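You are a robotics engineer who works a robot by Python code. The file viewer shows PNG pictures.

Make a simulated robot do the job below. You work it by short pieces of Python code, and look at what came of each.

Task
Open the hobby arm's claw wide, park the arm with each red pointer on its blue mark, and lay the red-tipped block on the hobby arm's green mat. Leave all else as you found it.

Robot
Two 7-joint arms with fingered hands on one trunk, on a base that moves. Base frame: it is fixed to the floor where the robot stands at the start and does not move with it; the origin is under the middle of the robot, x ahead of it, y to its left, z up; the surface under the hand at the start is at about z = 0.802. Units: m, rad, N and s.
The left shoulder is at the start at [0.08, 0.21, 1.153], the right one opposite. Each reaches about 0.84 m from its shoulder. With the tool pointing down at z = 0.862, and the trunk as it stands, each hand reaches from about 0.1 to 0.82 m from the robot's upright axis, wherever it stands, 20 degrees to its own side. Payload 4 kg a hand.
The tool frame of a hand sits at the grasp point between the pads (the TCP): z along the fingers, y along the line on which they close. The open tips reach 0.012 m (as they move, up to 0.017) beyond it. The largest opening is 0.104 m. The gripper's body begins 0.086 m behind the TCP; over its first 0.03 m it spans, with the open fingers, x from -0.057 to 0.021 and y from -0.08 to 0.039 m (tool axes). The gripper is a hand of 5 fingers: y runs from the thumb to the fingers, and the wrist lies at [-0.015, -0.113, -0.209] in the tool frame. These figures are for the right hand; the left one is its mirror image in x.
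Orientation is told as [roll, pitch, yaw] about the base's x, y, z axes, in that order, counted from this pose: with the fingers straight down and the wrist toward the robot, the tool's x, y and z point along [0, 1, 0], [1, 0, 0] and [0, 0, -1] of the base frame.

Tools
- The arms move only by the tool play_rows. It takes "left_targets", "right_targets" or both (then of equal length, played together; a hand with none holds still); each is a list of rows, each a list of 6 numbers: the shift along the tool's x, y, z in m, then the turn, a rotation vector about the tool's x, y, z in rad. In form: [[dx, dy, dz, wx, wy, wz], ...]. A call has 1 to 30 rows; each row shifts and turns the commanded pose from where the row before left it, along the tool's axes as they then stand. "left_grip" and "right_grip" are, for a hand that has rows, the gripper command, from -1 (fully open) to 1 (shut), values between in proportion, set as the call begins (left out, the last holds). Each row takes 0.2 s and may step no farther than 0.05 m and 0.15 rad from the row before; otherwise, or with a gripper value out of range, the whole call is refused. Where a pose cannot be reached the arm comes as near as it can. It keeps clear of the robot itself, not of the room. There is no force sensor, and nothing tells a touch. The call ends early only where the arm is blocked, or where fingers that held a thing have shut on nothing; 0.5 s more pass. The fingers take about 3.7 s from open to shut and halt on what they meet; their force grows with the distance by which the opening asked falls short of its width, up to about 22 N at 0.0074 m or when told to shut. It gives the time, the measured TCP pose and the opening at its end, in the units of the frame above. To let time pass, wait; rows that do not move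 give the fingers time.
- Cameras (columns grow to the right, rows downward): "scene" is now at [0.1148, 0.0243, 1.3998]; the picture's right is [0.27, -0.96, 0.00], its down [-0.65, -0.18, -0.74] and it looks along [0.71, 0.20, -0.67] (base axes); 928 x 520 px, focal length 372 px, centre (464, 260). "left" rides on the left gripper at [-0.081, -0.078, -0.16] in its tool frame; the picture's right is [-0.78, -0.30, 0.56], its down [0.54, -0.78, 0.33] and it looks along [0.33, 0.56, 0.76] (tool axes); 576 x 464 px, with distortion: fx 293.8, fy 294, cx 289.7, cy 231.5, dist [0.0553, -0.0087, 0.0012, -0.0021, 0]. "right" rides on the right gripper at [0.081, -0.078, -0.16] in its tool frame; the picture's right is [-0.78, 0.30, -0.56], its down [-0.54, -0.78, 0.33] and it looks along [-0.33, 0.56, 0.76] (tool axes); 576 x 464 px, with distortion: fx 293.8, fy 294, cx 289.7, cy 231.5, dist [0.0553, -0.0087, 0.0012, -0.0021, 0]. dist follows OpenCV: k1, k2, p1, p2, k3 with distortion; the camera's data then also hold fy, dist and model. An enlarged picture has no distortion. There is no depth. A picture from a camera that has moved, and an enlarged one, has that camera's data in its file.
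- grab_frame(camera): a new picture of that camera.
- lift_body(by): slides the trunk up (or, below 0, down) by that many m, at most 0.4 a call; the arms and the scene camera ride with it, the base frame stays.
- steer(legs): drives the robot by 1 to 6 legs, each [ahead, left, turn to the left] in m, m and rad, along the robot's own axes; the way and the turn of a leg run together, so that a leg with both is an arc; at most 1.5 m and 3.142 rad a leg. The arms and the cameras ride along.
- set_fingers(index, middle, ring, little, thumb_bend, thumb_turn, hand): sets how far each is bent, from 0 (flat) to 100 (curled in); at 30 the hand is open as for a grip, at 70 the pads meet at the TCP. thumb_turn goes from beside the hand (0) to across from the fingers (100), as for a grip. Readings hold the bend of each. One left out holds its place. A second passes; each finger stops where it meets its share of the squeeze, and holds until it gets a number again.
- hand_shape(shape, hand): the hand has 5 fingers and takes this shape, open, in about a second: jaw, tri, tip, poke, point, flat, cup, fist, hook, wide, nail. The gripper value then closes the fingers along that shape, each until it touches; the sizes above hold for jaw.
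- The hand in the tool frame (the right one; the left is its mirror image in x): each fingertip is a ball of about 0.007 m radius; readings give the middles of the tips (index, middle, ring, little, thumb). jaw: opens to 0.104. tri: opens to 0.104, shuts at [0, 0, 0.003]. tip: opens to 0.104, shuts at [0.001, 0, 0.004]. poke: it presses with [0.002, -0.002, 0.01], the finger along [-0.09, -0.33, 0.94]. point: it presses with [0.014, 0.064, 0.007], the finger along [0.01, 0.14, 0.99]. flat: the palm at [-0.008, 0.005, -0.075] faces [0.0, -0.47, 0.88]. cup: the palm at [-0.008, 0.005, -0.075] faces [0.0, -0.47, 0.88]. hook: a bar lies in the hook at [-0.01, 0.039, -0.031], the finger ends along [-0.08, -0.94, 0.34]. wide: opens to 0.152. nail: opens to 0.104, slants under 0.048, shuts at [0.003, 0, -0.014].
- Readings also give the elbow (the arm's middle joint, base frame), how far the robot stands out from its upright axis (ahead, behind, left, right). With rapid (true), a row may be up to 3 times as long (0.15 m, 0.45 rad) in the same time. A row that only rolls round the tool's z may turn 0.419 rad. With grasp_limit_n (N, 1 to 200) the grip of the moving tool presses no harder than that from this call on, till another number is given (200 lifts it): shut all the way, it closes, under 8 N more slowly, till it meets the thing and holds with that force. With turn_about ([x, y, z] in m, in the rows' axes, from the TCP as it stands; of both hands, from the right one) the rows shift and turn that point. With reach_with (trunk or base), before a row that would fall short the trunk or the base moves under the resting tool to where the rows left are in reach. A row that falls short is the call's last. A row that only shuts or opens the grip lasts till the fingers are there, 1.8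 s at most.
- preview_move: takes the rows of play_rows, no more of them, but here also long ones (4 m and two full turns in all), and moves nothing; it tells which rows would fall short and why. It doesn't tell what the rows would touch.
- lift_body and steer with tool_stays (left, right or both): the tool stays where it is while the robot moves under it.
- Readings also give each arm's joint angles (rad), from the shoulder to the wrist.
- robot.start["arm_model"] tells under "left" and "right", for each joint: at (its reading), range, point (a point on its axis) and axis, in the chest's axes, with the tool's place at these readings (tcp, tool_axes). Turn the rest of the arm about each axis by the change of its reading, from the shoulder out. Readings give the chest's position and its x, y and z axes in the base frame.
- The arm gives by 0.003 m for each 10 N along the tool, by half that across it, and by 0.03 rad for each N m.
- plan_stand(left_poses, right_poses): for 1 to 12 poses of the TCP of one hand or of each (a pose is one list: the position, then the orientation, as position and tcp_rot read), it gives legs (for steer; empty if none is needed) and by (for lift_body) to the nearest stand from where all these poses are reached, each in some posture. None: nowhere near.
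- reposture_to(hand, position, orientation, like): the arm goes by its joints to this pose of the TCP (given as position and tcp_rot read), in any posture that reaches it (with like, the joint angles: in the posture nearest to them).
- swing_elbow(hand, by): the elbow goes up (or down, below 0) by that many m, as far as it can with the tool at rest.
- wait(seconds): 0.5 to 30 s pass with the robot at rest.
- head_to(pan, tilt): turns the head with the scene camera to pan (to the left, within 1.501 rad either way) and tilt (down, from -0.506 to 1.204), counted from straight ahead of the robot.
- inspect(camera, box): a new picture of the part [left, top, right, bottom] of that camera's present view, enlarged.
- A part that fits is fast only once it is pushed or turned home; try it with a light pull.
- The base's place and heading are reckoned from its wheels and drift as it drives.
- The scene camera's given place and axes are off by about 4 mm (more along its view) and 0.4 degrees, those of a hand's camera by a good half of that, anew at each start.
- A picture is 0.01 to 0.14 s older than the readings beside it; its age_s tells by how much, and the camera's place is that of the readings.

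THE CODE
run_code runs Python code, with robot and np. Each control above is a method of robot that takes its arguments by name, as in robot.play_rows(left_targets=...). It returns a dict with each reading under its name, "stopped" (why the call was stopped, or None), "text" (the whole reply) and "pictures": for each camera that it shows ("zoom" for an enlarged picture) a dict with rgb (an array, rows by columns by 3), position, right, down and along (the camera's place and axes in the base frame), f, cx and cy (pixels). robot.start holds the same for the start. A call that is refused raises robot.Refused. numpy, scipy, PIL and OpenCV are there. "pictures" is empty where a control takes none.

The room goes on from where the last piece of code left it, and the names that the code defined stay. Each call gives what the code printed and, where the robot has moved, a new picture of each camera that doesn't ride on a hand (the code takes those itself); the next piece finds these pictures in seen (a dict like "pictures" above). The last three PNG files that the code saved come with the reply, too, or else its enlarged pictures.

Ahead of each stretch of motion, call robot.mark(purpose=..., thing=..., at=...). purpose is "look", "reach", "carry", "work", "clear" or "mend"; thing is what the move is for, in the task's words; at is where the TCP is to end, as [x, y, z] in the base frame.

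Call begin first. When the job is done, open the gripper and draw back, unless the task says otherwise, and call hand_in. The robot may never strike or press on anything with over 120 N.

Request:
begin()

```text
The code runs in /workdir/runs/start0.
t: 0.0
left_position: [0.4615, 0.3216, 1.0377]
left_tcp_rot: [-0.002, 0.002, 0.001]
left_width: 0.1038
left_shape: jaw
left_bend: [30.0, 30.0, 30.0, 30.0, 30.0, 97.0]
left_fingertips: [[-0.0063, 0.0576, 0.0024], [0.0111, 0.059, 0.003], [0.0275, 0.0603, -0.0005], [0.0426, 0.0575, -0.019], [0.0007, -0.0584, 0.0021]]
left_joint angles: [0.904, 1.03, -0.538, 1.936, 0.817, -2.014, 0.236]
left_elbow: [0.224, 0.41, 0.9828]
right_position: [0.5032, -0.0941, 0.991]
right_tcp_rot: [-0.001, 0.001, -0.002]
right_width: 0.1035
right_shape: jaw
right_bend: [30.0, 30.0, 30.0, 30.0, 30.0, 97.0]
right_fingertips: [[0.0059, 0.0585, 0.0031], [-0.0104, 0.0587, 0.0033], [-0.0291, 0.0592, -0.0006], [-0.0431, 0.057, -0.0184], [-0.0005, -0.0593, 0.0026]]
right_joint angles: [-0.428, 0.792, 0.136, 1.862, -0.304, -1.997, 0.08]
right_elbow: [0.2607, -0.1279, 0.9301]
trunk travel left (down, up): [-0.528, 0.312]
robot x, y, heading: [0.0019, -0.0029, -0.004]
stands out: [0.579, 0.27, 0.483, 0.294]
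chest position: [0.0027, 0.0006, 1.1531]
chest axes: [[1.0, 0.0, -0.0025], [0.0, 1.0, -0.0011], [0.0025, 0.0011, 1.0]]
head pan, tilt: [0.274, 0.735]
at 0 s; pictures: scene
```

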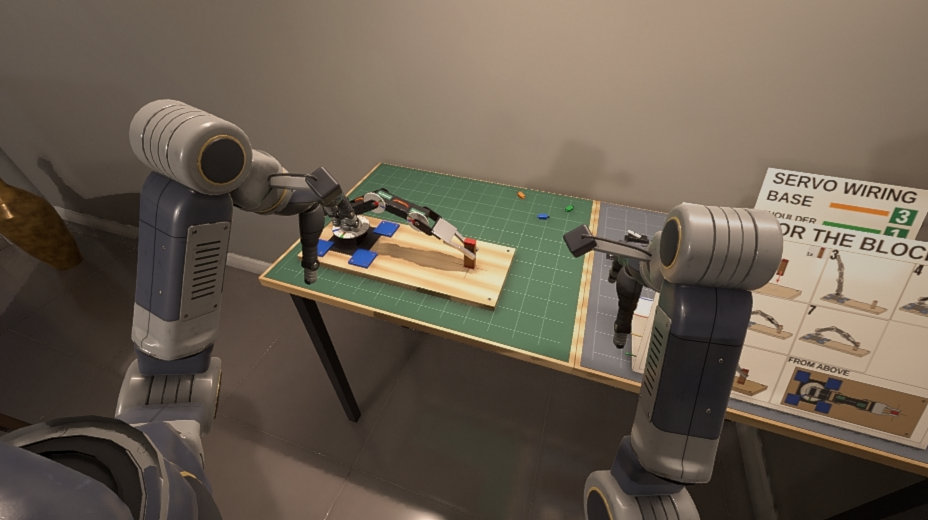

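```python
from PIL import Image
def save(p,name):
    Image.fromarray(p['rgb']).save(name)
r=robot.inspect(camera='scene',box=[290,160,530,310])
print(r['text'])
save(r['pictures']['zoom'],'a.png')
r=robot.inspect(camera='scene',box=[700,160,928,460])
save(r['pictures']['zoom'],'b.png')
r=robot.grab_frame(camera='left'); save(r['pictures']['left'],'c.png')
print(robot.start.keys())
print(robot.start['arm_model'])
```

```text
3.47 times; it has an f, cx and cy of its own
dict_keys(['stopped', 'text', 't', 'left_position', 'left_tcp_rot', 'left_width', 'left_shape', 'left_bend', 'left_fingertips', 'left_joint angles', 'left_elbow', 'right_position', 'right_tcp_rot', 'right_width', 'right_shape', 'right_bend', 'right_fingertips', 'right_joint angles', 'right_elbow', 'trunk travel left (down, up)', 'robot x, y, heading', 'stands out', 'chest position', 'chest axes', 'head pan, tilt', 'pictures', 'arm_model'])
{'left': {'at': [0.90338, 1.02887, -0.53721, 1.93574, 0.81594, -2.01376, 0.23562], 'range': [[-1.8675, 1.8675], [-1.15192, 2.16421], [-2.56563, 2.56563], [0.03491, 2.56563], [-2.86234, 2.86234], [-2.00713, 2.00713], [-3.00197, 3.00197]], 'point': [[0.0769, 0.2087, 0.0705], [0.0771, 0.2088, 0.0005], [0.1249, 0.2694, -0.0457], [0.2231, 0.4102, -0.1684], [0.2506, 0.3771, -0.0803], [0.3404, 0.3339, 0.0977], [0.3828, 0.3339, 0.042]], 'axis': [[-0.0025, -0.0011, 1.0], [0.7855, -0.6189, 0.0013], [-0.5315, -0.6735, 0.5137], [0.5125, -0.7386, -0.4379], [-0.4403, 0.2118, -0.8725], [-0.1858, -0.9722, -0.1422], [-0.6049, -0.0009, 0.7963]], 'slides': [False, False, False, False, False, False, False], 'tcp': [0.4547, 0.3191, -0.1111], 'tool_axes': [[0.0, 1.0, 0.0011], [1.0, 0.0, 0.0039], [0.0039, 0.0011, -1.0]]}, 'right': {'at': [-0.42673, 0.7922, 0.13631, 1.86174, -0.30316, -1.99718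, 0.08029], 'range': [[-1.8675, 1.8675], [-1.15192, 2.16421], [-2.56563, 2.56563], [0.03491, 2.56563], [-2.86234, 2.86234], [-2.00713, 2.00713], [-3.00197, 3.00197]], 'point': [[0.0769, -0.2113, 0.0701], [0.0771, -0.2112, 0.0001], [0.1356, -0.1846, -0.063], [0.2583, -0.1259, -0.2242], [0.2872, -0.1255, -0.1305], [0.3836, -0.1109, 0.0487], [0.426, -0.1108, -0.007]], 'axis': [[0.0025, 0.0011, -1.0], [0.414, -0.9103, 0.0001], [0.6498, 0.2954, -0.7003], [0.3235, -0.9413, -0.0969], [0.4725, 0.0719, 0.8784], [0.064, -0.9968, 0.0472], [0.605, 0.0011, -0.7963]], 'slides': [False, False, False, False, False, False, False], 'tcp': [0.4979, -0.0956, -0.16], 'tool_axes': [[-0.0001, 1.0, 0.0013], [1.0, 0.0001, 0.0039], [0.0039, 0.0013, -1.0]]}}
at 0 s; pictures: a.png, b.png, c.png
```

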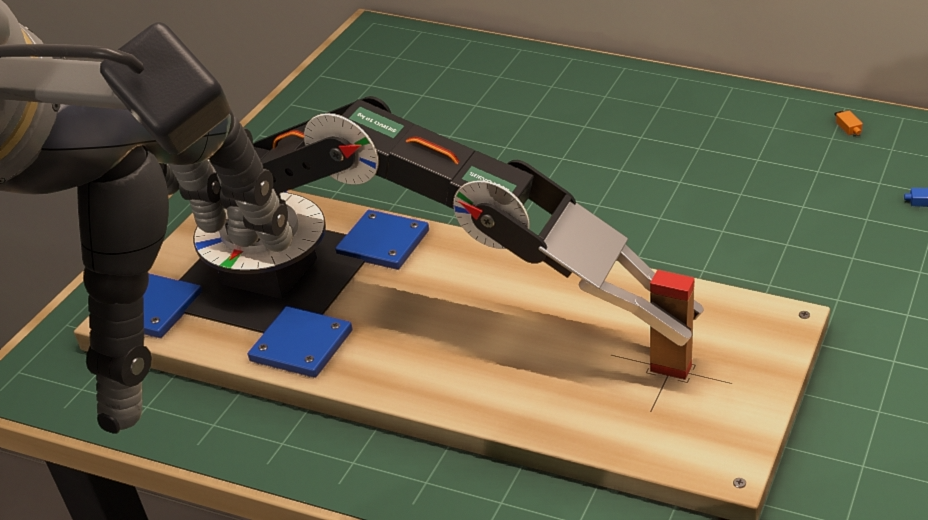

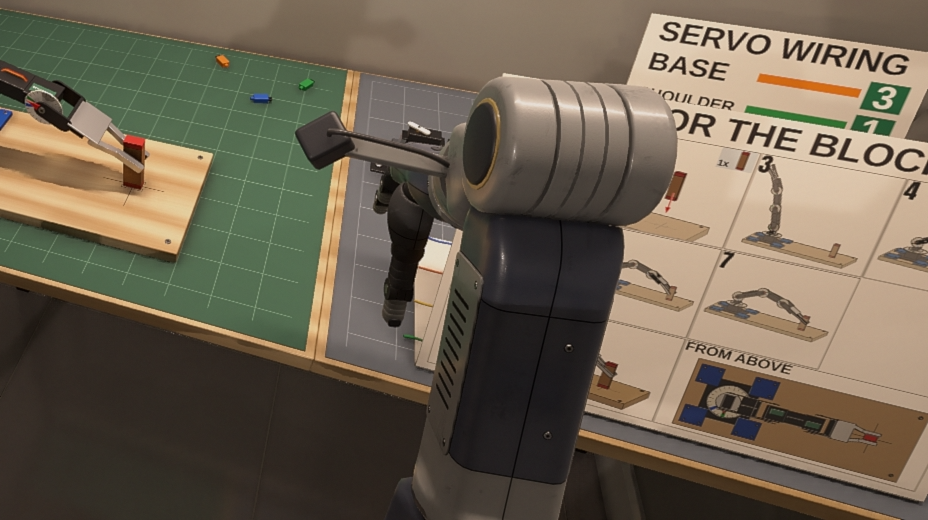

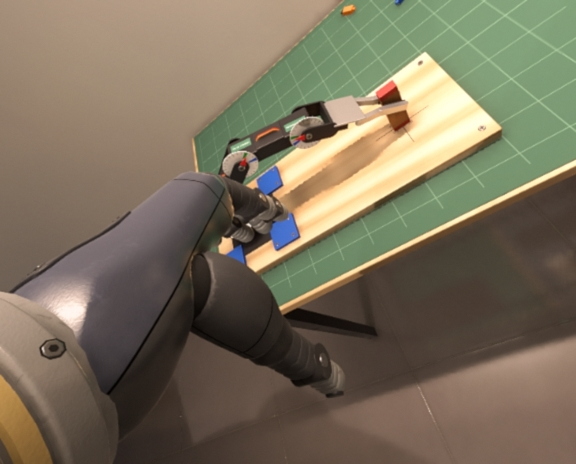

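```python
r=robot.grab_frame(camera='right'); save(r['pictures']['right'],'a.png'); R0=r['pictures']['right']
r=robot.inspect(camera='left',box=[210,60,430,230]); save(r['pictures']['zoom'],'b.png'); L0z=r['pictures']['zoom']
print({k:v for k,v in L0z.items() if k!='rgb'})
r=robot.inspect(camera='scene',box=[340,175,495,280]); save(r['pictures']['zoom'],'c.png'); S0z=r['pictures']['zoom']
print({k:v for k,v in S0z.items() if k!='rgb'})
```

```text
{'position': array([0.3825, 0.2415, 1.1988]), 'right': array([-0.2964, -0.7764, -0.5563]), 'down': array([-0.7776,  0.5344, -0.3314]), 'along': array([ 0.5545,  0.3343, -0.7621]), 'f': 775.0, 'cx': 208.9, 'cy': 454.9, 'age_s': 0.026}
{'position': array([0.1148, 0.0243, 1.3998]), 'right': array([ 2.704e-01, -9.628e-01,  3.000e-04]), 'down': array([-0.6479, -0.1822, -0.7396]), 'along': array([ 0.7121,  0.1997, -0.6731]), 'f': 1840.1, 'cx': 694.3, 'cy': 421.0, 'age_s': 0.018}
at 0 s; pictures: a.png, b.png, c.png
```

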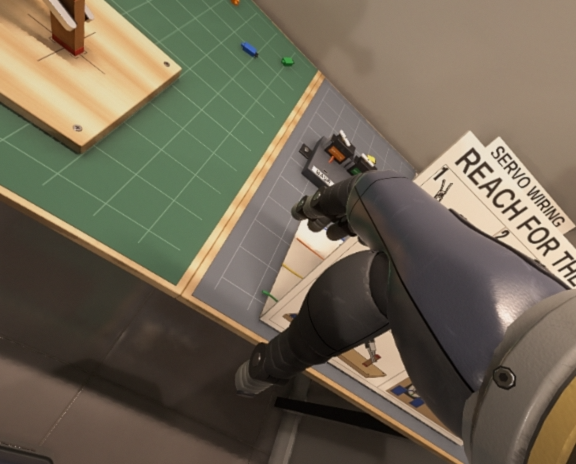

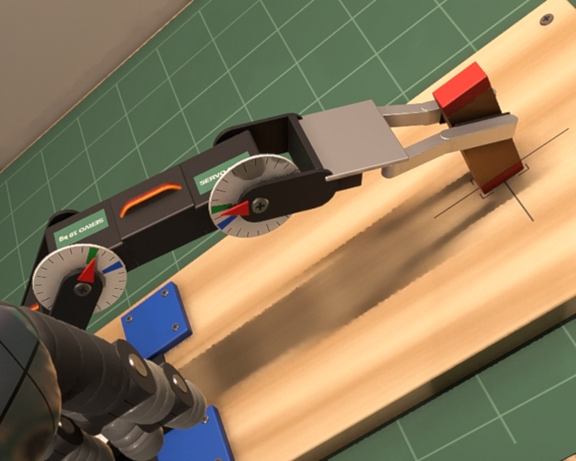

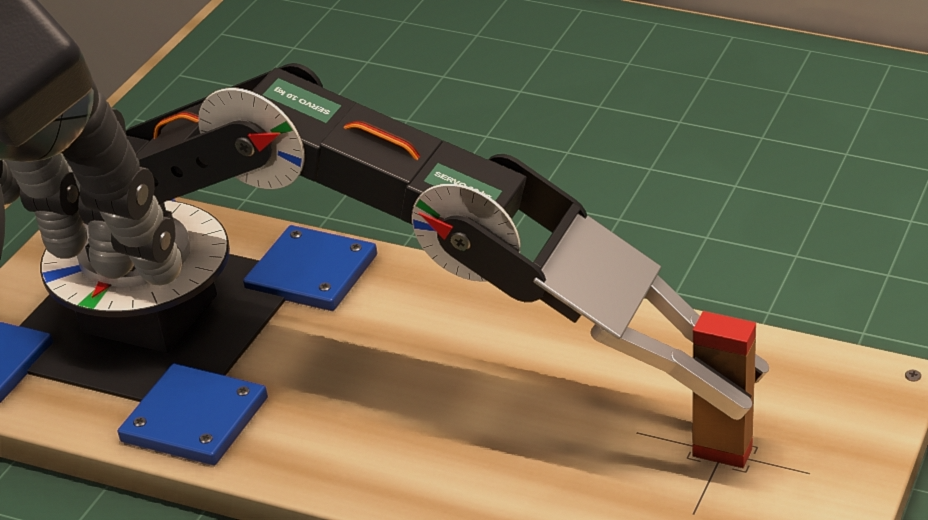

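```python
r=robot.inspect(camera='right',box=[280,110,400,210]); save(r['pictures']['zoom'],'a.png')
r=robot.inspect(camera='right',box=[240,200,400,350]); save(r['pictures']['zoom'],'b.png')
r=robot.inspect(camera='scene',box=[728,240,928,440]); save(r['pictures']['zoom'],'c.png')
```

```text
at 0 s; pictures: a.png, b.png, c.png
```

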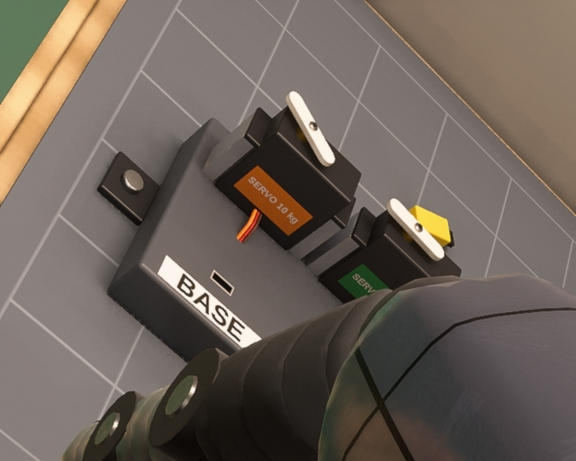

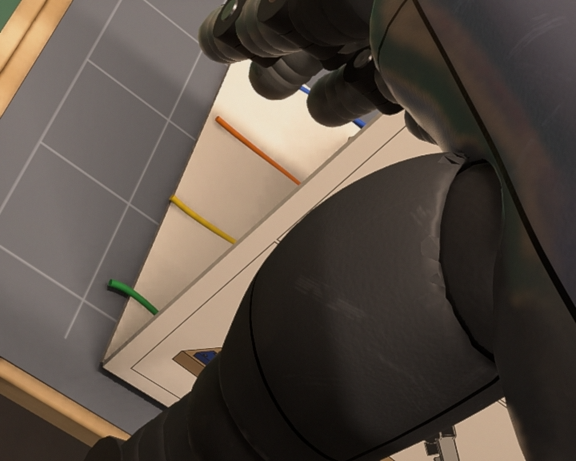

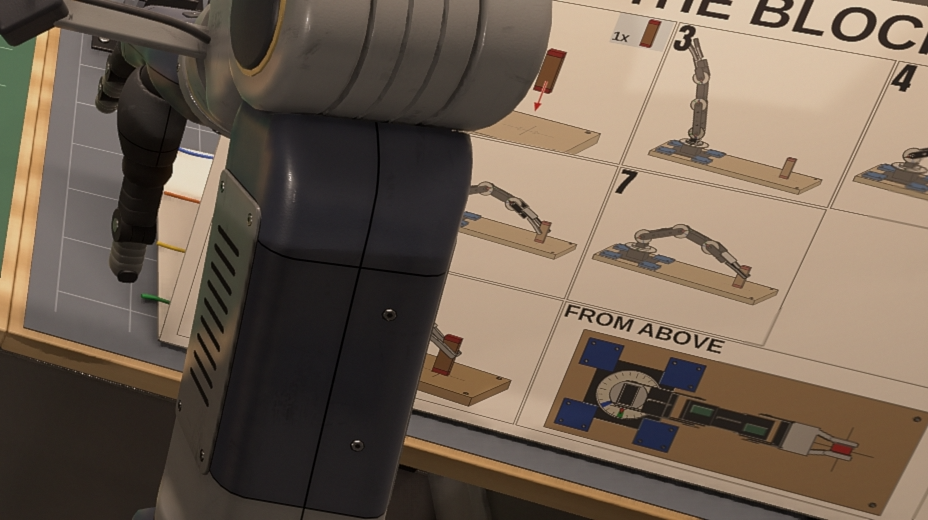

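```python
import cv2
from scipy.spatial.transform import Rotation as Rot
from scipy.optimize import least_squares
np.set_printoptions(precision=4,suppress=True,linewidth=150)
def camR(p): return np.array([p['right'],p['down'],p['along']],float).T
def ray(p,u,v):
    if p.get('dist') is not None:
        K=np.array([[p['f'],0,p['cx']],[0,p.get('fy',p['f']),p['cy']],[0,0,1]])
        x,y=cv2.undistortPoints(np.array([[[u,v]]],float),K,np.array(p['dist'],float))[0,0]
    else:
        x=(u-p['cx'])/p['f'];y=(v-p['cy'])/p['f']
    d=camR(p)@np.array([x,y,1.]);return np.array(p['position'],float),d/np.linalg.norm(d)
def proj(p,X):
    X=np.atleast_2d(np.array(X,float));c=(X-np.array(p['position']))@camR(p)
    if p.get('dist') is not None:
        K=np.array([[p['f'],0,p['cx']],[0,p.get('fy',p['f']),p['cy']],[0,0,1]])
        return cv2.projectPoints(c,np.zeros(3),np.zeros(3),K,np.array(p['dist'],float))[0][:,0]
    return np.c_[c[:,0]/c[:,2]*p['f']+p['cx'],c[:,1]/c[:,2]*p['f']+p['cy']]
def tri(*obs):
    A=np.zeros((3,3));b=np.zeros(3);rs=[ray(p,*uv) for p,uv in obs]
    for o,d in rs:
        M=np.eye(3)-np.outer(d,d);A+=M;b+=M@o
    X=np.linalg.solve(A,b)
    return X,[round(float(np.linalg.norm(np.cross(X-o,d))),4) for o,d in rs]
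def onz(p,uv,z):
    o,d=ray(p,*uv);return o+d*(z-o[2])/d[2]
def onplane(p,uv,P,n):
    o,d=ray(p,*uv);return o+d*np.dot(np.array(P)-o,n)/np.dot(d,n)
def zoom(cam,box,name=None):
    p=robot.inspect(camera=cam,box=[int(b) for b in box])['pictures']['zoom']
    if name: save(p,name)
    return p
S1=zoom('scene',[420,210,500,275],'a.png')
L1=zoom('left',[325,65,425,145],'b.png')
R1=zoom('right',[20,0,130,88],'c.png')
for p in (S1,L1,R1): print({k:v for k,v in p.items() if k!='rgb'},p['rgb'].shape)
print('elbow',tri((S0z,(245,147)),(L0z,(82,290))))
print('wrist',tri((S0z,(460,241)),(L0z,(260,205))))
print('screw',tri((S0z,(913,375)),(L0z,(546,19))))
```

```text
{'position': array([0.1148, 0.0243, 1.3998]), 'right': array([ 0.2704, -0.9628,  0.0003]), 'down': array([-0.6479, -0.1822, -0.7396]), 'along': array([ 0.7121,  0.1997, -0.6731]), 'f': 2972.5, 'cx': 496.0, 'cy': 400.0, 'age_s': 0.018} (520, 928, 3)
{'position': array([0.3825, 0.2415, 1.1988]), 'right': array([-0.2964, -0.7764, -0.5563]), 'down': array([-0.7776,  0.5344, -0.3314]), 'along': array([ 0.5545,  0.3343, -0.7621]), 'f': 1712.7, 'cx': -203.9, 'cy': 957.4, 'age_s': 0.026} (461, 576, 3)
{'position': array([ 0.4253, -0.0132,  1.1501]), 'right': array([ 0.2988, -0.7756,  0.556 ]), 'down': array([-0.7767, -0.5362, -0.3306]), 'along': array([ 0.5545, -0.333 , -0.7626]), 'f': 1584.2, 'cx': 1392.2, 'cy': 1200.2, 'age_s': 0.042} (461, 576, 3)
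elbow (array([0.6714, 0.3715, 0.9754]), [0.0019, 0.0019])
wrist (array([0.6753, 0.2824, 0.9432]), [0.0017, 0.0017])
screw (array([0.7766, 0.1029, 0.8278]), [0.0018, 0.0018])
at 0 s; pictures: a.png, b.png, c.png
```

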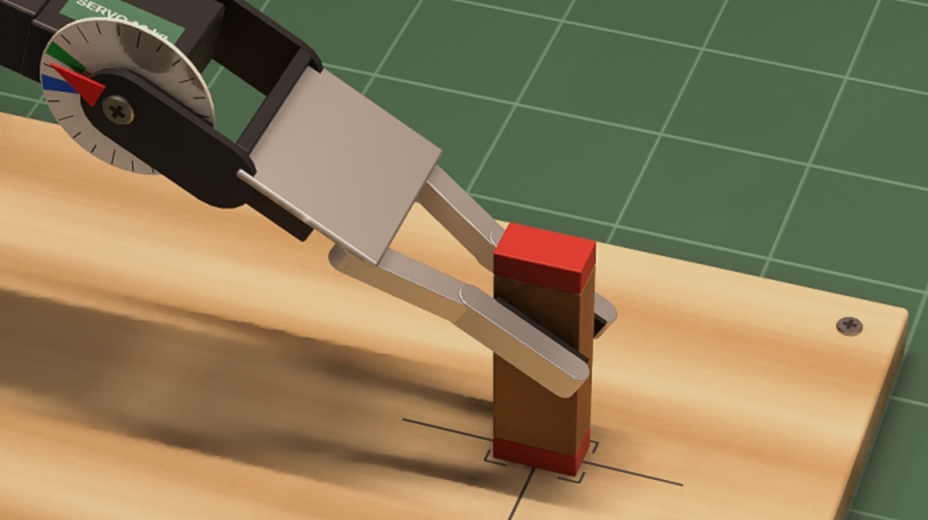

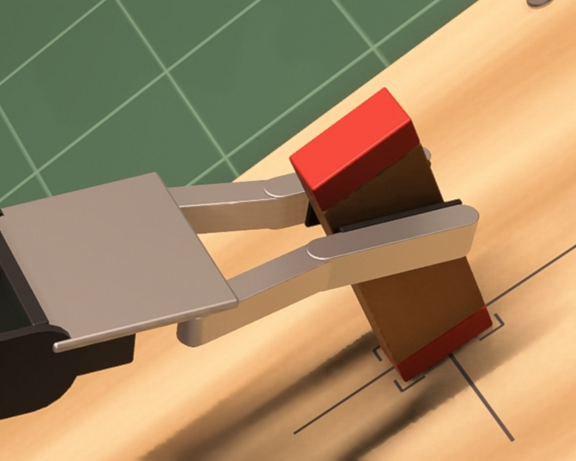

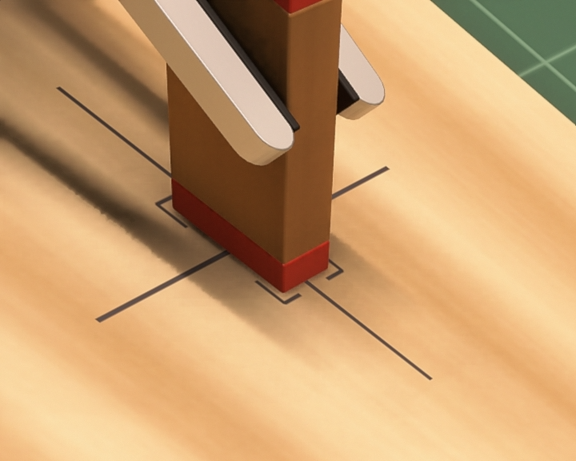

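```python
P={}
P['bt_fl']=[(S1,(510,223)),(L1,(290,158))]
P['bt_fr']=[(S1,(596,241)),(L1,(385,88))]
P['bt_nr']=[(S1,(581,273)),(L1,(411,120))]
P['bt_nl']=[(S1,(494,253)),(L1,(313,193))]
P['bb_nl']=[(S1,(494,457)),(L1,(407,381)),(R1,(173,205))]
P['bb_nr']=[(S1,(575,476)),(L1,(493,324)),(R1,(284,292))]
P['x_l']=[(S1,(403,419)),(L1,(294,433)),(R1,(58,88))]
P['x_r']=[(S1,(683,485)),(R1,(431,379))]
P['x_n']=[(L1,(512,440)),(R1,(97,320))]
P['pl_ft']=[(S1,(441,152)),(L1,(157,172))]
P['pl_nt']=[(S1,(378,261)),(L1,(238,299))]
P['pl_nr']=[(S1,(240,172)),(L1,(55,345))]
P['fn_tip']=[(S1,(586,375)),(L1,(477,213)),(R1,(288,146))]
P['fn_knee']=[(S1,(462,290)),(L1,(308,250))]
P['ff_knee']=[(S1,(492,235)),(L1,(265,190))]
P['ff_tip']=[(S1,(614,318)),(R1,(380,101))]
for k,v in P.items():
    print(k,*tri(*v), tri(*v[1:])[0] if len(v)==3 else '')
S2=zoom('scene',[315,200,395,260],'a.png')
S3=zoom('scene',[355,180,415,225],'b.png')
L2=zoom('left',[205,115,335,195],'c.png')
```

```text
bt_fl [0.7071 0.1872 0.9018] [0.0019, 0.0019] 
bt_fr [0.7066 0.1635 0.9011] [0.002, 0.002] 
bt_nr [0.6937 0.1642 0.9007] [0.0018, 0.0018] 
bt_nl [0.6945 0.1882 0.9012] [0.0021, 0.0021] 
bb_nl [0.6965 0.1875 0.8248] [0.0027, 0.0007, 0.002] [0.6968 0.1873 0.8225]
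bb_nr [0.6956 0.1638 0.8242] [0.0028, 0.0007, 0.0022] [0.696  0.1635 0.8217]
x_l [0.7051 0.2166 0.824 ] [0.003, 0.0005, 0.0025] [0.7053 0.2163 0.8217]
x_r [0.6988 0.1336 0.8262] [0.0025, 0.0025] 
x_n [0.6622 0.1776 0.8215] [0.0008, 0.0008] 
pl_ft [0.7251 0.2114 0.9074] [0.0017, 0.0017] 
pl_nt [0.6761 0.2142 0.9074] [0.002, 0.002] 
pl_nr [0.6774 0.2509 0.9284] [0.0015, 0.0015] 
fn_tip [0.6895 0.1599 0.8679] [0.003, 0.0011, 0.002] [0.6896 0.1595 0.8656]
fn_knee [0.6892 0.1952 0.8921] [0.0013, 0.0013] 
ff_knee [0.7141 0.1939 0.8915] [0.0013, 0.0013] 
ff_tip [0.7177 0.1597 0.8654] [0.0024, 0.0024]
at 0 s; pictures: a.png, b.png, c.png
```

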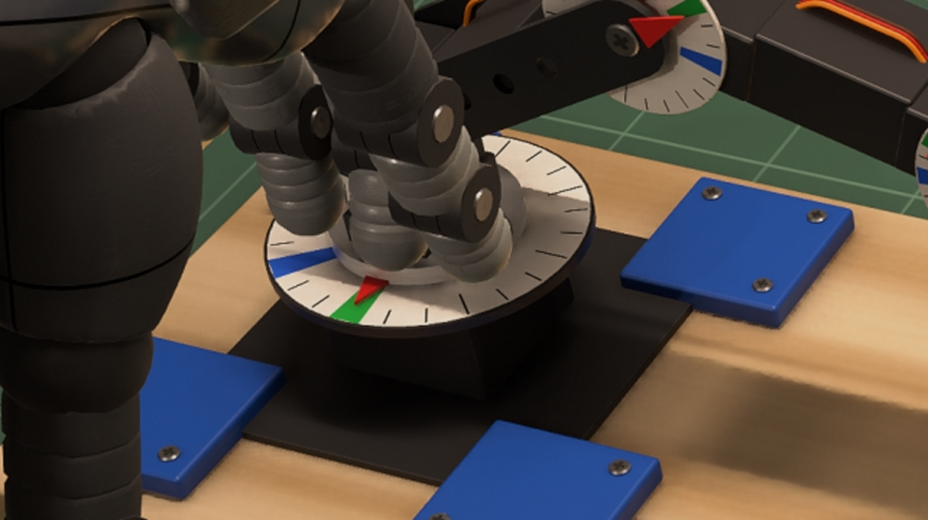

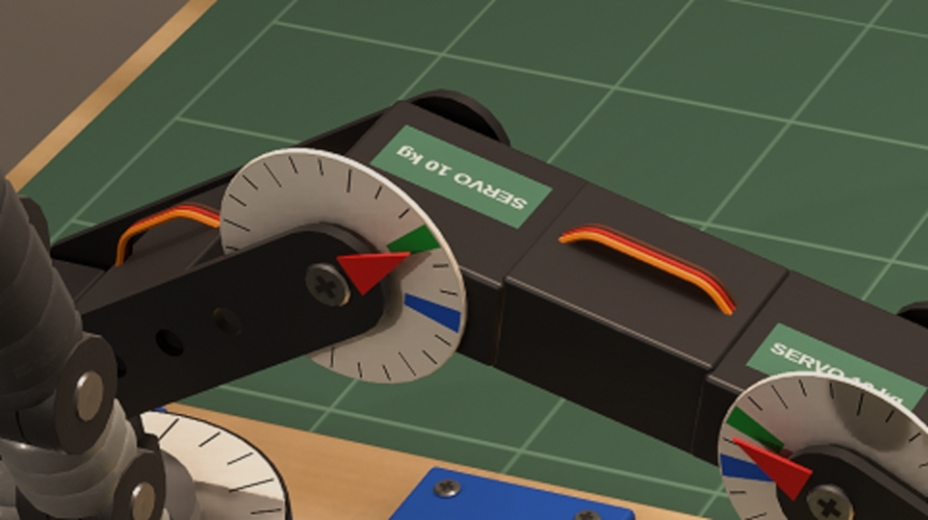

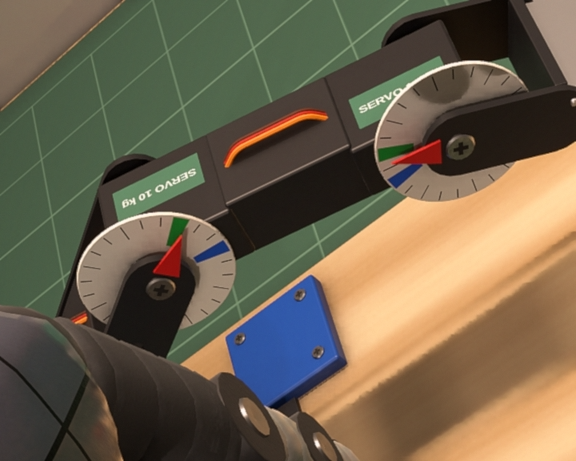

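```python
S0=robot.start['pictures']['scene']
for uv in [(260,278),(381,162),(575,368),(596,201),(640,388),(900,460)]: print(uv,onz(S0,uv,0.802))
print('leg foot',onz(S0,(354,420),0.0))
for uv in [(516,249),(495,305),(310,246),(302,256)]: print('board',uv,onz(S0,uv,0.824))
for uv in [(520,196),(543,216),(569,208)]: print('plug',uv,onz(S0,uv,0.806))
for z in (0.86,0.87,0.88,0.89): print(z,onz(S2,(431,228),z),onz(S2,(265,250),z),onz(S2,(594,205),z))
print('black plate',onz(S2,(245,440),0.826),onz(S2,(445,483),0.826),onz(S2,(592,440),0.826),onz(S2,(690,312),0.826),onz(S2,(230,350),0.826),onz(S2,(645,238),0.826))
AM=robot.start['arm_model']
R0m=np.array([[0,1,0],[1,0,0],[0,0,-1.]]).T
def rpy2R(rpy): return Rot.from_euler('xyz',rpy).as_matrix()@R0m
def R2rpy(R): return Rot.from_matrix(R@R0m.T).as_euler('xyz')
def fk(h,q,allp=False):
    m=AM[h];R=np.eye(3);t=np.zeros(3);pts=[]
    for i in range(7):
        a=np.array(m['axis'][i]);a/=np.linalg.norm(a);p=np.array(m['point'][i])
        pts.append(R@p+t)
        Ri=Rot.from_rotvec(a*(q[i]-m['at'][i])).as_matrix()
        t=R@(p-Ri@p)+t;R=R@Ri
    T=R@np.array(m['tcp'])+t;A=R@np.array(m['tool_axes']).T
    return (T,A,np.array(pts)) if allp else (T,A)
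for h in ('left','right'):
    T,A=fk(h,robot.start[h+'_joint angles']);print(h,T+robot.start['chest position'],robot.start[h+'_position'],A)
```

```text
(260, 278) [0.5635 0.6308 0.802 ]
(381, 162) [1.1433 0.6029 0.802 ]
(575, 368) [ 0.5218 -0.0705  0.802 ]
(596, 201) [ 1.0951 -0.0977  0.802 ]
(640, 388) [ 0.5124 -0.1813  0.802 ]
(900, 460) [ 0.4948 -0.5496  0.802 ]
leg foot [0.6132 0.5978 0.    ]
board (516, 249) [0.7949 0.0865 0.824 ]
board (495, 305) [0.6102 0.0978 0.824 ]
board (310, 246) [0.6719 0.5646 0.824 ]
board (302, 256) [0.6351 0.5621 0.824 ]
plug (520, 196) [1.0555 0.1179 0.806 ]
plug (543, 216) [0.9732 0.0411 0.806 ]
plug (569, 208) [ 1.0315 -0.0246  0.806 ]
0.86 [0.7282 0.4772 0.86  ] [0.7069 0.5162 0.86  ] [0.75   0.4386 0.86  ]
0.87 [0.7168 0.4688 0.87  ] [0.6959 0.5071 0.87  ] [0.7383 0.4309 0.87  ]
0.88 [0.7055 0.4604 0.88  ] [0.6849 0.4979 0.88  ] [0.7265 0.4232 0.88  ]
0.89 [0.6941 0.452  0.89  ] [0.674  0.4888 0.89  ] [0.7147 0.4155 0.89  ]
black plate [0.6673 0.5081 0.826 ] [0.6661 0.4472 0.826 ] [0.6928 0.4172 0.826 ] [0.7512 0.4155 0.826 ] [0.7005 0.5326 0.826 ] [0.7794 0.443  0.826 ]
left [0.4573 0.3197 1.0422] [0.4615, 0.3216, 1.0377] [[ 0.0005  1.      0.0038]
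 [ 1.     -0.0005  0.0019]
 [ 0.0019  0.0038 -1.    ]]
right [ 0.5005 -0.0946  0.9931] [0.5032, -0.0941, 0.991] [[-0.0011  1.      0.0043]
 [ 1.      0.0011  0.0005]
 [ 0.0005  0.0043 -1.    ]]
at 0 s; pictures: none, as the robot has not moved
```

```python
robot.mark(purpose='reach',thing='hobby arm',at=[0.62,0.57,1.04])
r=robot.steer(legs=[[0.13,0.28,-0.06]])
print(r['stopped'])
r=robot.head_to(pan=0.03,tilt=0.76)
print(r['text']); ST=r
```

```text
None
t: 3.4
left_position: [0.6154, 0.571, 1.0396]
left_tcp_rot: [-0.003, 0.0, -0.063]
left_width: 0.1038
left_shape: jaw
left_bend: [30.0, 30.0, 30.0, 30.0, 30.0, 97.0]
left_fingertips: [[-0.0063, 0.0576, 0.0024], [0.0111, 0.059, 0.003], [0.0275, 0.0603, -0.0005], [0.0426, 0.0575, -0.019], [0.0007, -0.0584, 0.0021]]
left_joint angles: [0.901, 1.031, -0.536, 1.936, 0.817, -2.016, 0.239]
left_elbow: [0.3901, 0.6758, 0.9827]
right_position: [0.632, 0.1541, 0.9891]
right_tcp_rot: [-0.003, 0.002, -0.061]
right_width: 0.1035
right_shape: jaw
right_bend: [30.0, 30.0, 30.0, 30.0, 30.0, 97.0]
right_fingertips: [[0.0059, 0.0585, 0.0031], [-0.0104, 0.0587, 0.0033], [-0.0291, 0.0592, -0.0006], [-0.0431, 0.057, -0.0184], [-0.0005, -0.0593, 0.0026]]
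right_joint angles: [-0.426, 0.791, 0.136, 1.862, -0.304, -1.998, 0.079]
right_elbow: [0.3887, 0.1392, 0.9289]
trunk travel left (down, up): [-0.528, 0.312]
robot x, y, heading: [0.137, 0.2802, -0.067]
stands out: [0.579, 0.27, 0.483, 0.294]
chest position: [0.1384, 0.281, 1.1521]
chest axes: [[0.9981, -0.0621, -0.0025], [0.0621, 0.9981, -0.001], [0.0025, 0.0008, 1.0]]
head pan, tilt: [0.028, 0.759]
at 3 s; pictures: scene
```

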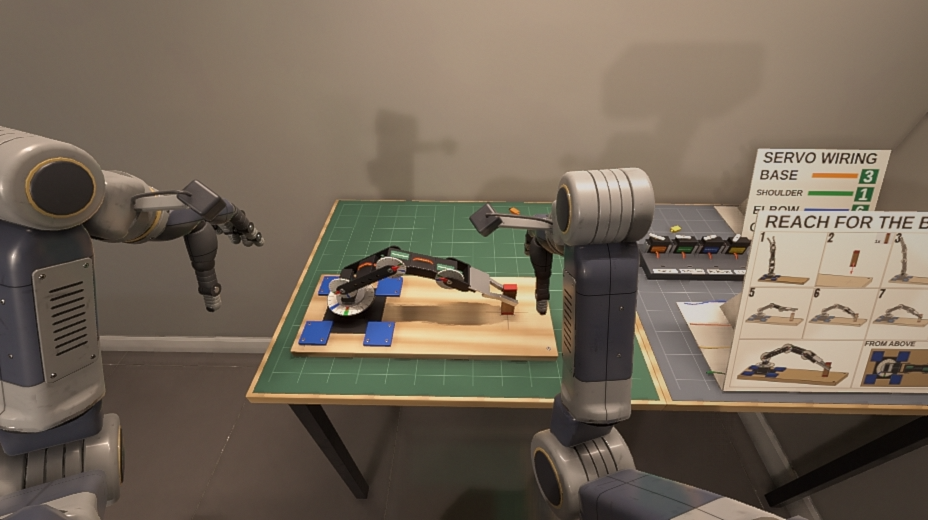

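```python
SA=seen['scene']
SA1=zoom('scene',[305,235,445,325],'a.png')
LA=robot.grab_frame(camera='left')['pictures']['left'];save(LA,'b.png')
RA=robot.grab_frame(camera='right')['pictures']['right'];save(RA,'c.png')
print({k:v for k,v in LA.items() if k!='rgb'})
```

```text
{'position': array([0.5324, 0.4953, 1.1999]), 'right': array([-0.3457, -0.7569, -0.5546]), 'down': array([-0.7426,  0.582 , -0.3312]), 'along': array([ 0.5735,  0.2974, -0.7633]), 'f': 293.8, 'cx': 289.7, 'cy': 231.5, 'fy': 294.0, 'dist': array([ 0.0553, -0.0087,  0.0012, -0.0021,  0.    ]), 'model': 'radial', 'age_s': 0.036}
at 3 s; pictures: a.png, b.png, c.png
```

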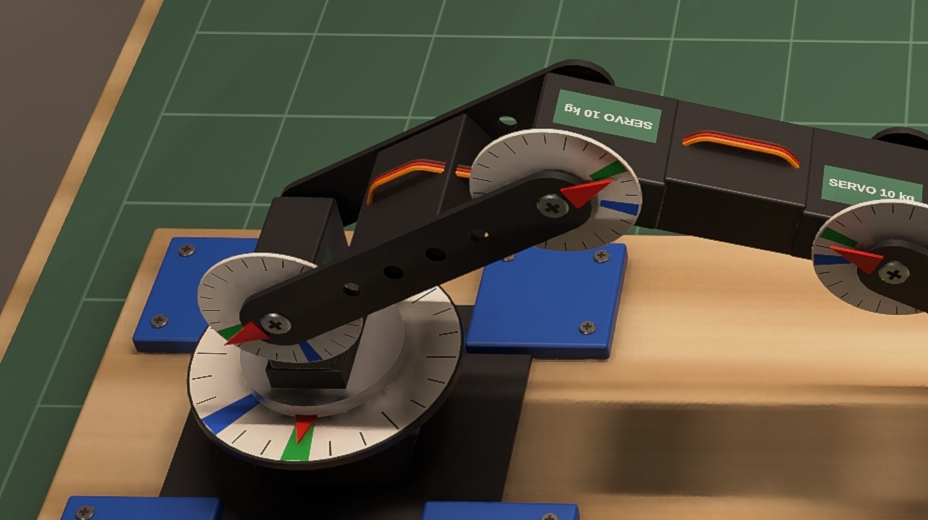

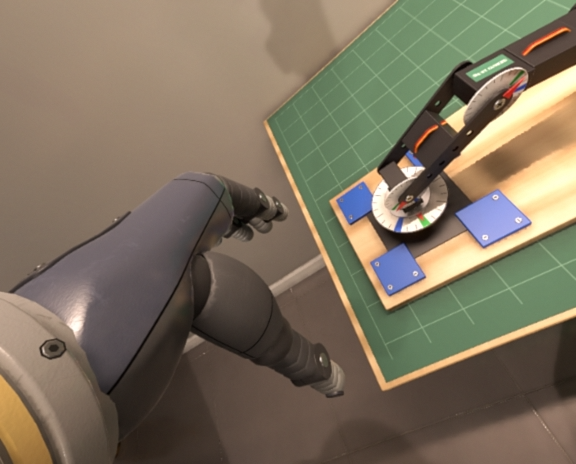

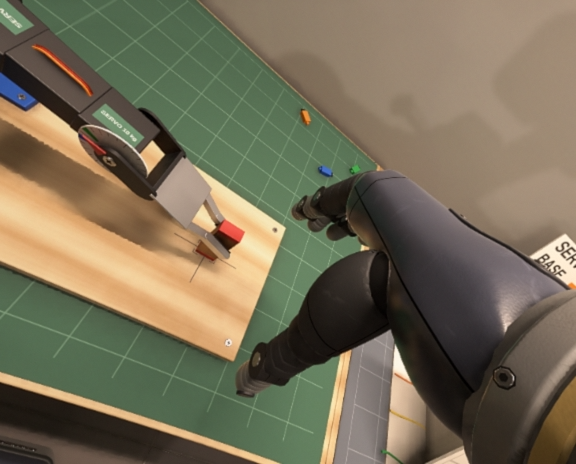

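```python
RA1=zoom('right',[140,170,260,266],'a.png')
SA2=zoom('scene',[425,255,540,325],'b.png')
SA3=zoom('scene',[730,228,880,388],'c.png')
```

```text
at 3 s; pictures: a.png, b.png, c.png
```

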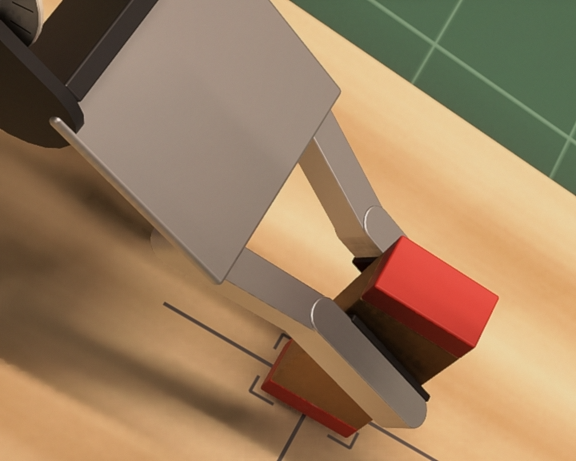

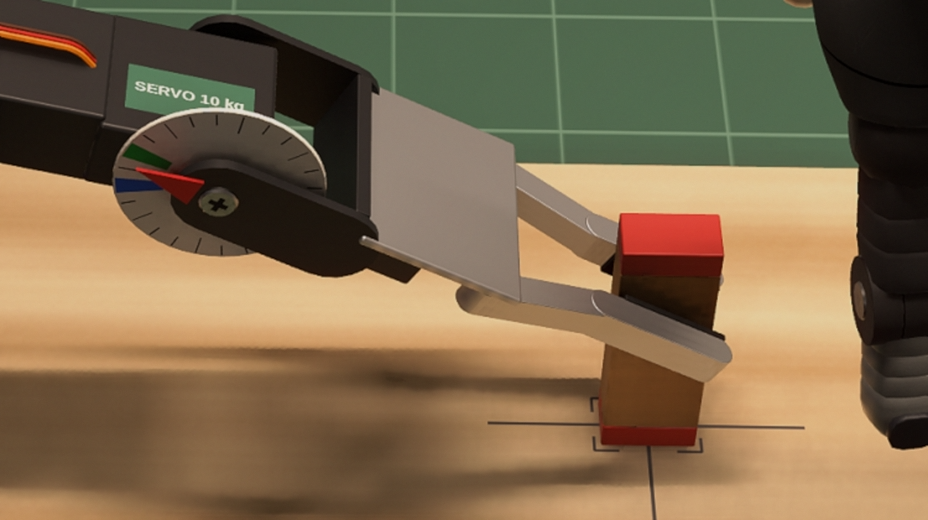

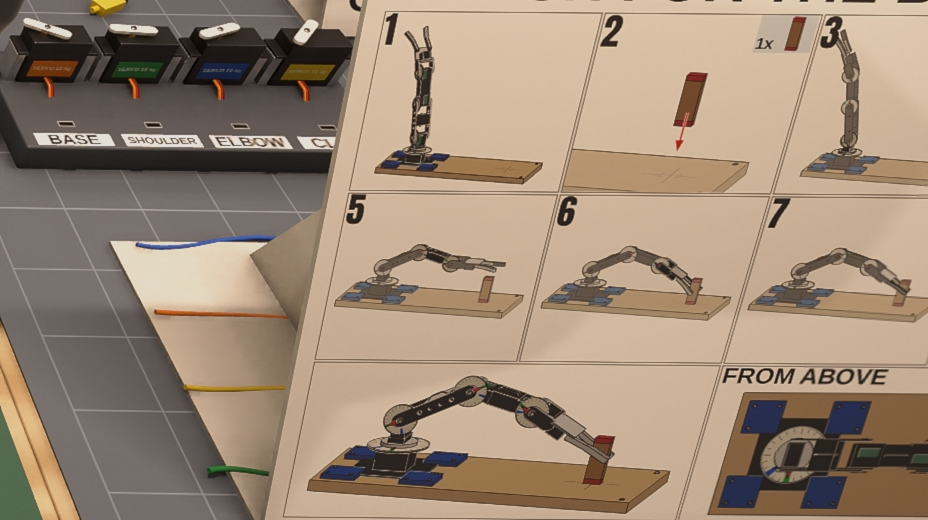

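```python
RA2=zoom('right',[20,40,220,200],'a.png')
LA1=zoom('left',[355,145,475,241],'b.png')
LA2=zoom('left',[420,20,576,145],'c.png')
```

```text
at 3 s; pictures: a.png, b.png, c.png
```

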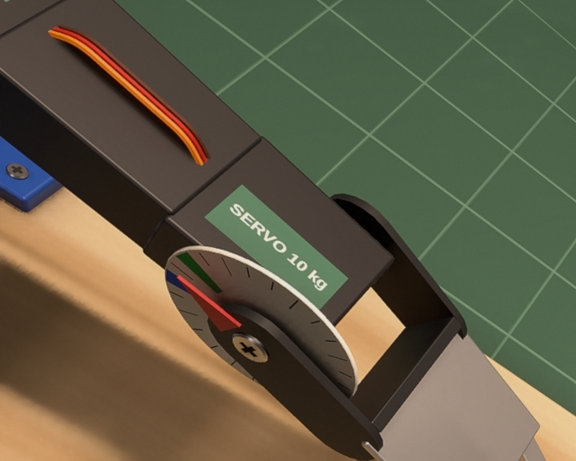

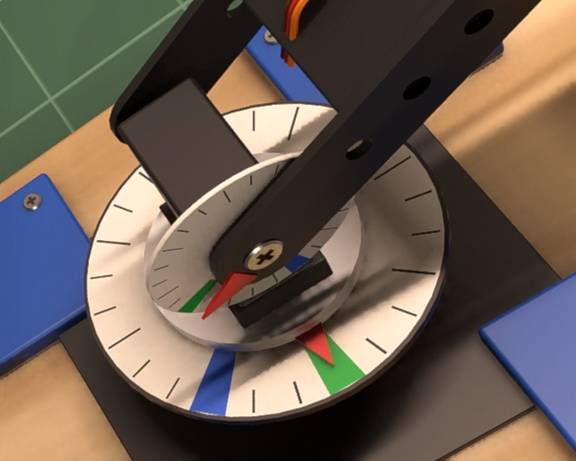

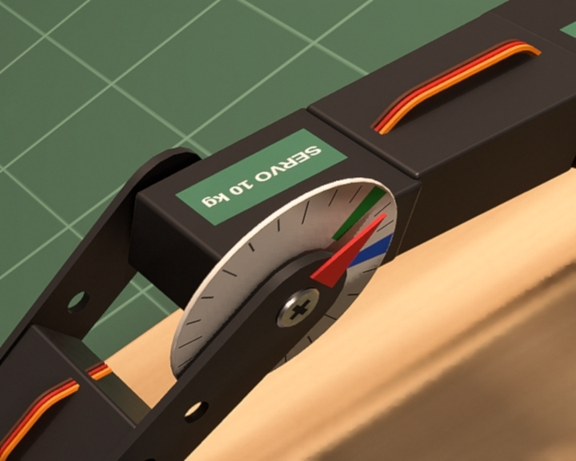

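```python
for p in (S0,S0z,S1,S2,S3): p['cam']='S';p['st']=0
for p in (L0z,L1,L2): p['cam']='L';p['st']=0
for p in (R0,R1): p['cam']='R';p['st']=0
for p in (SA,SA1,SA2): p['cam']='S';p['st']=1
for p in (LA,LA1,LA2): p['cam']='L';p['st']=1
for p in (RA,RA1,RA2): p['cam']='R';p['st']=1
Q={k:list(v) for k,v in P.items() if k not in('fn_tip','ff_tip')}
Q['el']=[(S3,(325,286)),(L2,(160,289)),(SA1,(552,207)),(LA2,(299,309))]
Q['wr']=[(S1,(117,111)),(L2,(460,148)),(SA2,(218,204)),(RA2,(249,349))]
Q['sh']=[(SA1,(275,325)),(LA1,(264,257))]
Q['bt_fl']+=[(SA2,(620,213)),(RA1,(403,236))]
Q['bt_fr']+=[(SA2,(720,214)),(RA1,(499,297))]
Q['bt_nr']+=[(SA2,(724,254)),(RA1,(473,348))]
Q['bt_nl']+=[(SA2,(623,254)),(RA1,(373,285))]
Q['bb_nl']+=[(SA2,(602,444)),(RA1,(261,387))]
Q['bb_nr']+=[(SA2,(695,446)),(RA1,(346,438))]
Q['x_l']+=[(SA2,(488,423)),(RA1,(164,303))]
Q['x_r']+=[(SA2,(804,428))]
Q['pl_ft']+=[(SA2,(514,144)),(RA1,(341,91))]
Q['pl_nt']+=[(SA2,(521,300)),(RA1,(222,281))]
Q['pl_nr']+=[(SA2,(362,239)),(RA1,(54,120))]
Q['fn_knee']+=[(SA2,(593,299)),(RA1,(315,305))]
Q['ff_knee']+=[(SA2,(588,221)),(RA1,(366,212))]
Q['bs']=[(SA1,(587,327)),(S2,(762,285)),(RA2,(16,171)),(L2,(318,353))]
Q['s1f']=[(SA1,(678,100)),(LA2,(308,108)),(S3,(588,183))]
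Q['s1n']=[(SA1,(665,183)),(LA2,(419,178)),(S3,(505,282))]
Q['s2f']=[(SA1,(815,129)),(RA2,(261,139)),(S3,(790,271))]
Q['s2n']=[(SA1,(806,209)),(RA2,(168,217)),(S3,(711,372))]
def corr(p,x):
    i={'S':0,'L':6,'R':12}[p['cam']];R=camR(p)
    U,_,Vt=np.linalg.svd(R);R=U@Vt
    pos=np.array(p['position'])+R@x[i:i+3];R=R@Rot.from_rotvec(x[i+3:i+6]).as_matrix()
    if p.get('st',1)==0:
        D=Rot.from_rotvec(x[21:24]).as_matrix();c=np.array([0.3,0.1,1.1]);pos=D@(pos-c)+c+x[18:21];R=D@R
    q=dict(p);q.update(position=pos,right=R[:,0],down=R[:,1],along=R[:,2]);return q
keys=list(Q)
sig=np.r_[.003,.003,.005,[.005]*3,[.002]*3,[.003]*3,[.002]*3,[.003]*3,.006,.006,.001,.002,.002,.008]
def res(v):
    x=v[:24];X=v[24:].reshape(-1,3);out=list(x/sig)
    for k,Xk in zip(keys,X):
        for p,uv in Q[k]:
            out+=list((proj(corr(p,x),Xk)[0]-uv)/2.0)
    return np.array(out)
v0=np.r_[np.zeros(24),np.concatenate([tri(*Q[k])[0] for k in keys])]
s=least_squares(res,v0,x_scale=0.003);CX=s.x[:24];PT=dict(zip(keys,s.x[24:].reshape(-1,3)))
print(CX.reshape(-1,6),np.sqrt(np.mean(s.fun[24:]**2))*2,np.abs(s.fun[24:]).max()*2)
for k in keys: print(k,PT[k])
```

```text
[[-0.0021  0.0012  0.003  -0.0039  0.0034  0.0016]
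 [-0.0004  0.0012 -0.0005 -0.0002 -0.0005 -0.0007]
 [ 0.0016 -0.      0.0005  0.0005 -0.0015  0.0002]
 [-0.0034 -0.0004  0.0001 -0.0008 -0.0004  0.0024]] 0.6514497601030982 1.9931136512373087
bt_fl [0.7087 0.1877 0.8944]
bt_fr [0.7074 0.1637 0.8946]
bt_nr [0.694  0.1645 0.8944]
bt_nl [0.6957 0.1887 0.8938]
bb_nl [0.6955 0.1884 0.8203]
bb_nr [0.6942 0.1643 0.8199]
x_l [0.7037 0.2175 0.8198]
x_r [0.6995 0.1348 0.8193]
x_n [0.6603 0.1784 0.8196]
pl_ft [0.7287 0.2125 0.8987]
pl_nt [0.6783 0.2153 0.8988]
pl_nr [0.68   0.2529 0.9197]
fn_knee [0.6901 0.1959 0.8847]
ff_knee [0.7155 0.1946 0.8842]
el [0.6863 0.3826 0.9579]
wr [0.6811 0.2859 0.9317]
sh [0.6919 0.4735 0.9047]
bs [0.7547 0.3947 0.8284]
s1f [0.7273 0.3489 0.9601]
s1n [0.6938 0.3506 0.9596]
s2f [0.7244 0.3087 0.95  ]
s2n [0.6904 0.3107 0.95  ]
at 3 s; pictures: none, as the robot has not moved
```

```python
def C(p,cam=None):
    if cam: p['cam']=cam
    return corr(p,CX)
def zoomc(cam,box,name=None):
    return C(zoom(cam,box,name),cam[0].upper())
def grabc(cam,name=None):
    p=robot.grab_frame(camera=cam)['pictures'][cam]
    if name: save(p,name)
    return C(p,cam[0].upper())
def rect(p,O,ex,ey,half,n=400):
    g=np.linspace(-half,half,n);A,B=np.meshgrid(g,-g)
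    X=np.array(O)+A.reshape(-1,1)*ex+B.reshape(-1,1)*ey
    uv=proj(p,X).astype(np.float32).reshape(n,n,2)
    return cv2.remap(p['rgb'],uv[...,0],uv[...,1],cv2.INTER_CUBIC)
Z=np.array([0,0,1.])
d=PT['wr']-PT['sh'];az0=np.arctan2(d[1],d[0]);print('az',np.degrees(az0))
def uw(az): 
    u=np.array([np.cos(az),np.sin(az),0]);return u,np.cross(Z,u)
u0,w0=uw(az0)
pc=(PT['pl_ft']+PT['pl_nt'])/2
off=np.dot(pc-PT['sh'],w0);print('off',off)
SH=PT['sh']+off*w0;print('SH',SH)
def loc(X): return np.array([np.dot(X-SH,u0),np.dot(X-SH,w0),X[2]-SH[2]])
for k in keys: print(k,loc(PT[k])*1000)
ims=[rect(C(SA1),PT['sh']+0.006*w0,u0,Z,0.03),rect(C(SA1),PT['el']+0.006*w0,u0,Z,0.03),rect(C(SA2),PT['wr']+0.006*w0,u0,Z,0.03)]
ims2=[rect(C(LA1),PT['sh']+0.006*w0,u0,Z,0.03),rect(C(L2),PT['el']+0.006*w0,u0,Z,0.03),rect(C(L2),PT['wr']+0.006*w0,u0,Z,0.03)]
for im in ims+ims2: cv2.circle(im,(200,200),160,(255,255,0),1);cv2.drawMarker(im,(200,200),(255,255,0))
Image.fromarray(np.vstack([np.hstack(ims),np.hstack(ims2)])).save('a.png')
e3=np.radians(-29);c3=np.cos(e3)*u0+np.sin(e3)*Z;n3=-np.sin(e3)*u0+np.cos(e3)*Z
WR=PT['wr']+off*w0
for k in ('pl_ft','pl_nt','pl_nr','fn_knee','ff_knee','bt_nl','bt_fl'): print(k,np.array([np.dot(PT[k]-WR,c3),np.dot(PT[k]-WR,w0),np.dot(PT[k]-WR,n3)])*1000)
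hk=np.dot(PT['fn_knee']-WR,n3)
ims=[rect(C(p),WR+0.105*c3+hk*n3,c3,w0,0.05,600) for p in (RA1,SA2)]
for im in ims:
    for i in range(11):
        cv2.line(im,(i*60,0),(i*60,599),(0,255,255),1);cv2.line(im,(0,i*60),(599,i*60),(0,255,255),1)
Image.fromarray(np.hstack(ims)).save('b.png')
print('base dial',tri((C(SA1),(295,461)),(C(LA1),(349,385))),tri((C(SA1),(208,427)),(C(LA1),(208,413))),tri((C(SA1),(299,444)),(C(LA1),(334,367))))
```

```text
az -93.31205572943709
off 0.026555034416569808
SH [0.7184 0.4719 0.9047]
bt_fl [284.274    6.7    -10.2561]
bt_fr [308.3733   6.7316 -10.1024]
bt_nr [308.3429  -6.641  -10.2463]
bt_nl [284.0369  -6.3368 -10.8203]
bb_nl [284.359   -6.5417 -84.3718]
bb_nr [308.4758  -6.41   -84.727 ]
x_l [254.8501  -0.053  -84.8225]
x_r [337.6285   0.5915 -85.3579]
x_n [296.3898 -41.0816 -85.0359]
pl_ft [258.3994  25.2293  -5.9069]
pl_nt [258.5142 -25.2293  -5.8803]
pl_nr [220.8977 -25.6865  15.0333]
fn_knee [277.2363 -12.3455 -19.9229]
ff_knee [277.0296  13.0422 -20.434 ]
el [ 91.0516 -26.9135  53.2376]
wr [187.8846 -26.555   27.0346]
sh [  0.    -26.555   0.   ]
bs [ 74.964   40.6657 -76.2406]
s1f [122.2881  15.9812  55.4409]
s1n [122.5582 -17.6233  54.9694]
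s2f [162.5778  15.3259  45.3401]
s2n [162.6141 -18.6477  45.376 ]
pl_ft [77.644  25.2293  5.375 ]
pl_nt [ 77.7315 -25.2293   5.4538]
pl_nr [ 34.6923 -25.6865   5.5084]
fn_knee [100.9142 -12.3455   2.2485]
ff_knee [100.9812  13.0422   1.7013]
bt_nl [102.4491  -6.3368  13.5068]
bt_fl [102.3829   6.7     14.1153]
base dial (array([0.6754, 0.4741, 0.8595]), [0.0002, 0.0002]) (array([0.689 , 0.5036, 0.8607]), [0.0002, 0.0002]) (array([0.6812, 0.4739, 0.8603]), [0.0001, 0.0001])
at 3 s; pictures: a.png, b.png
```

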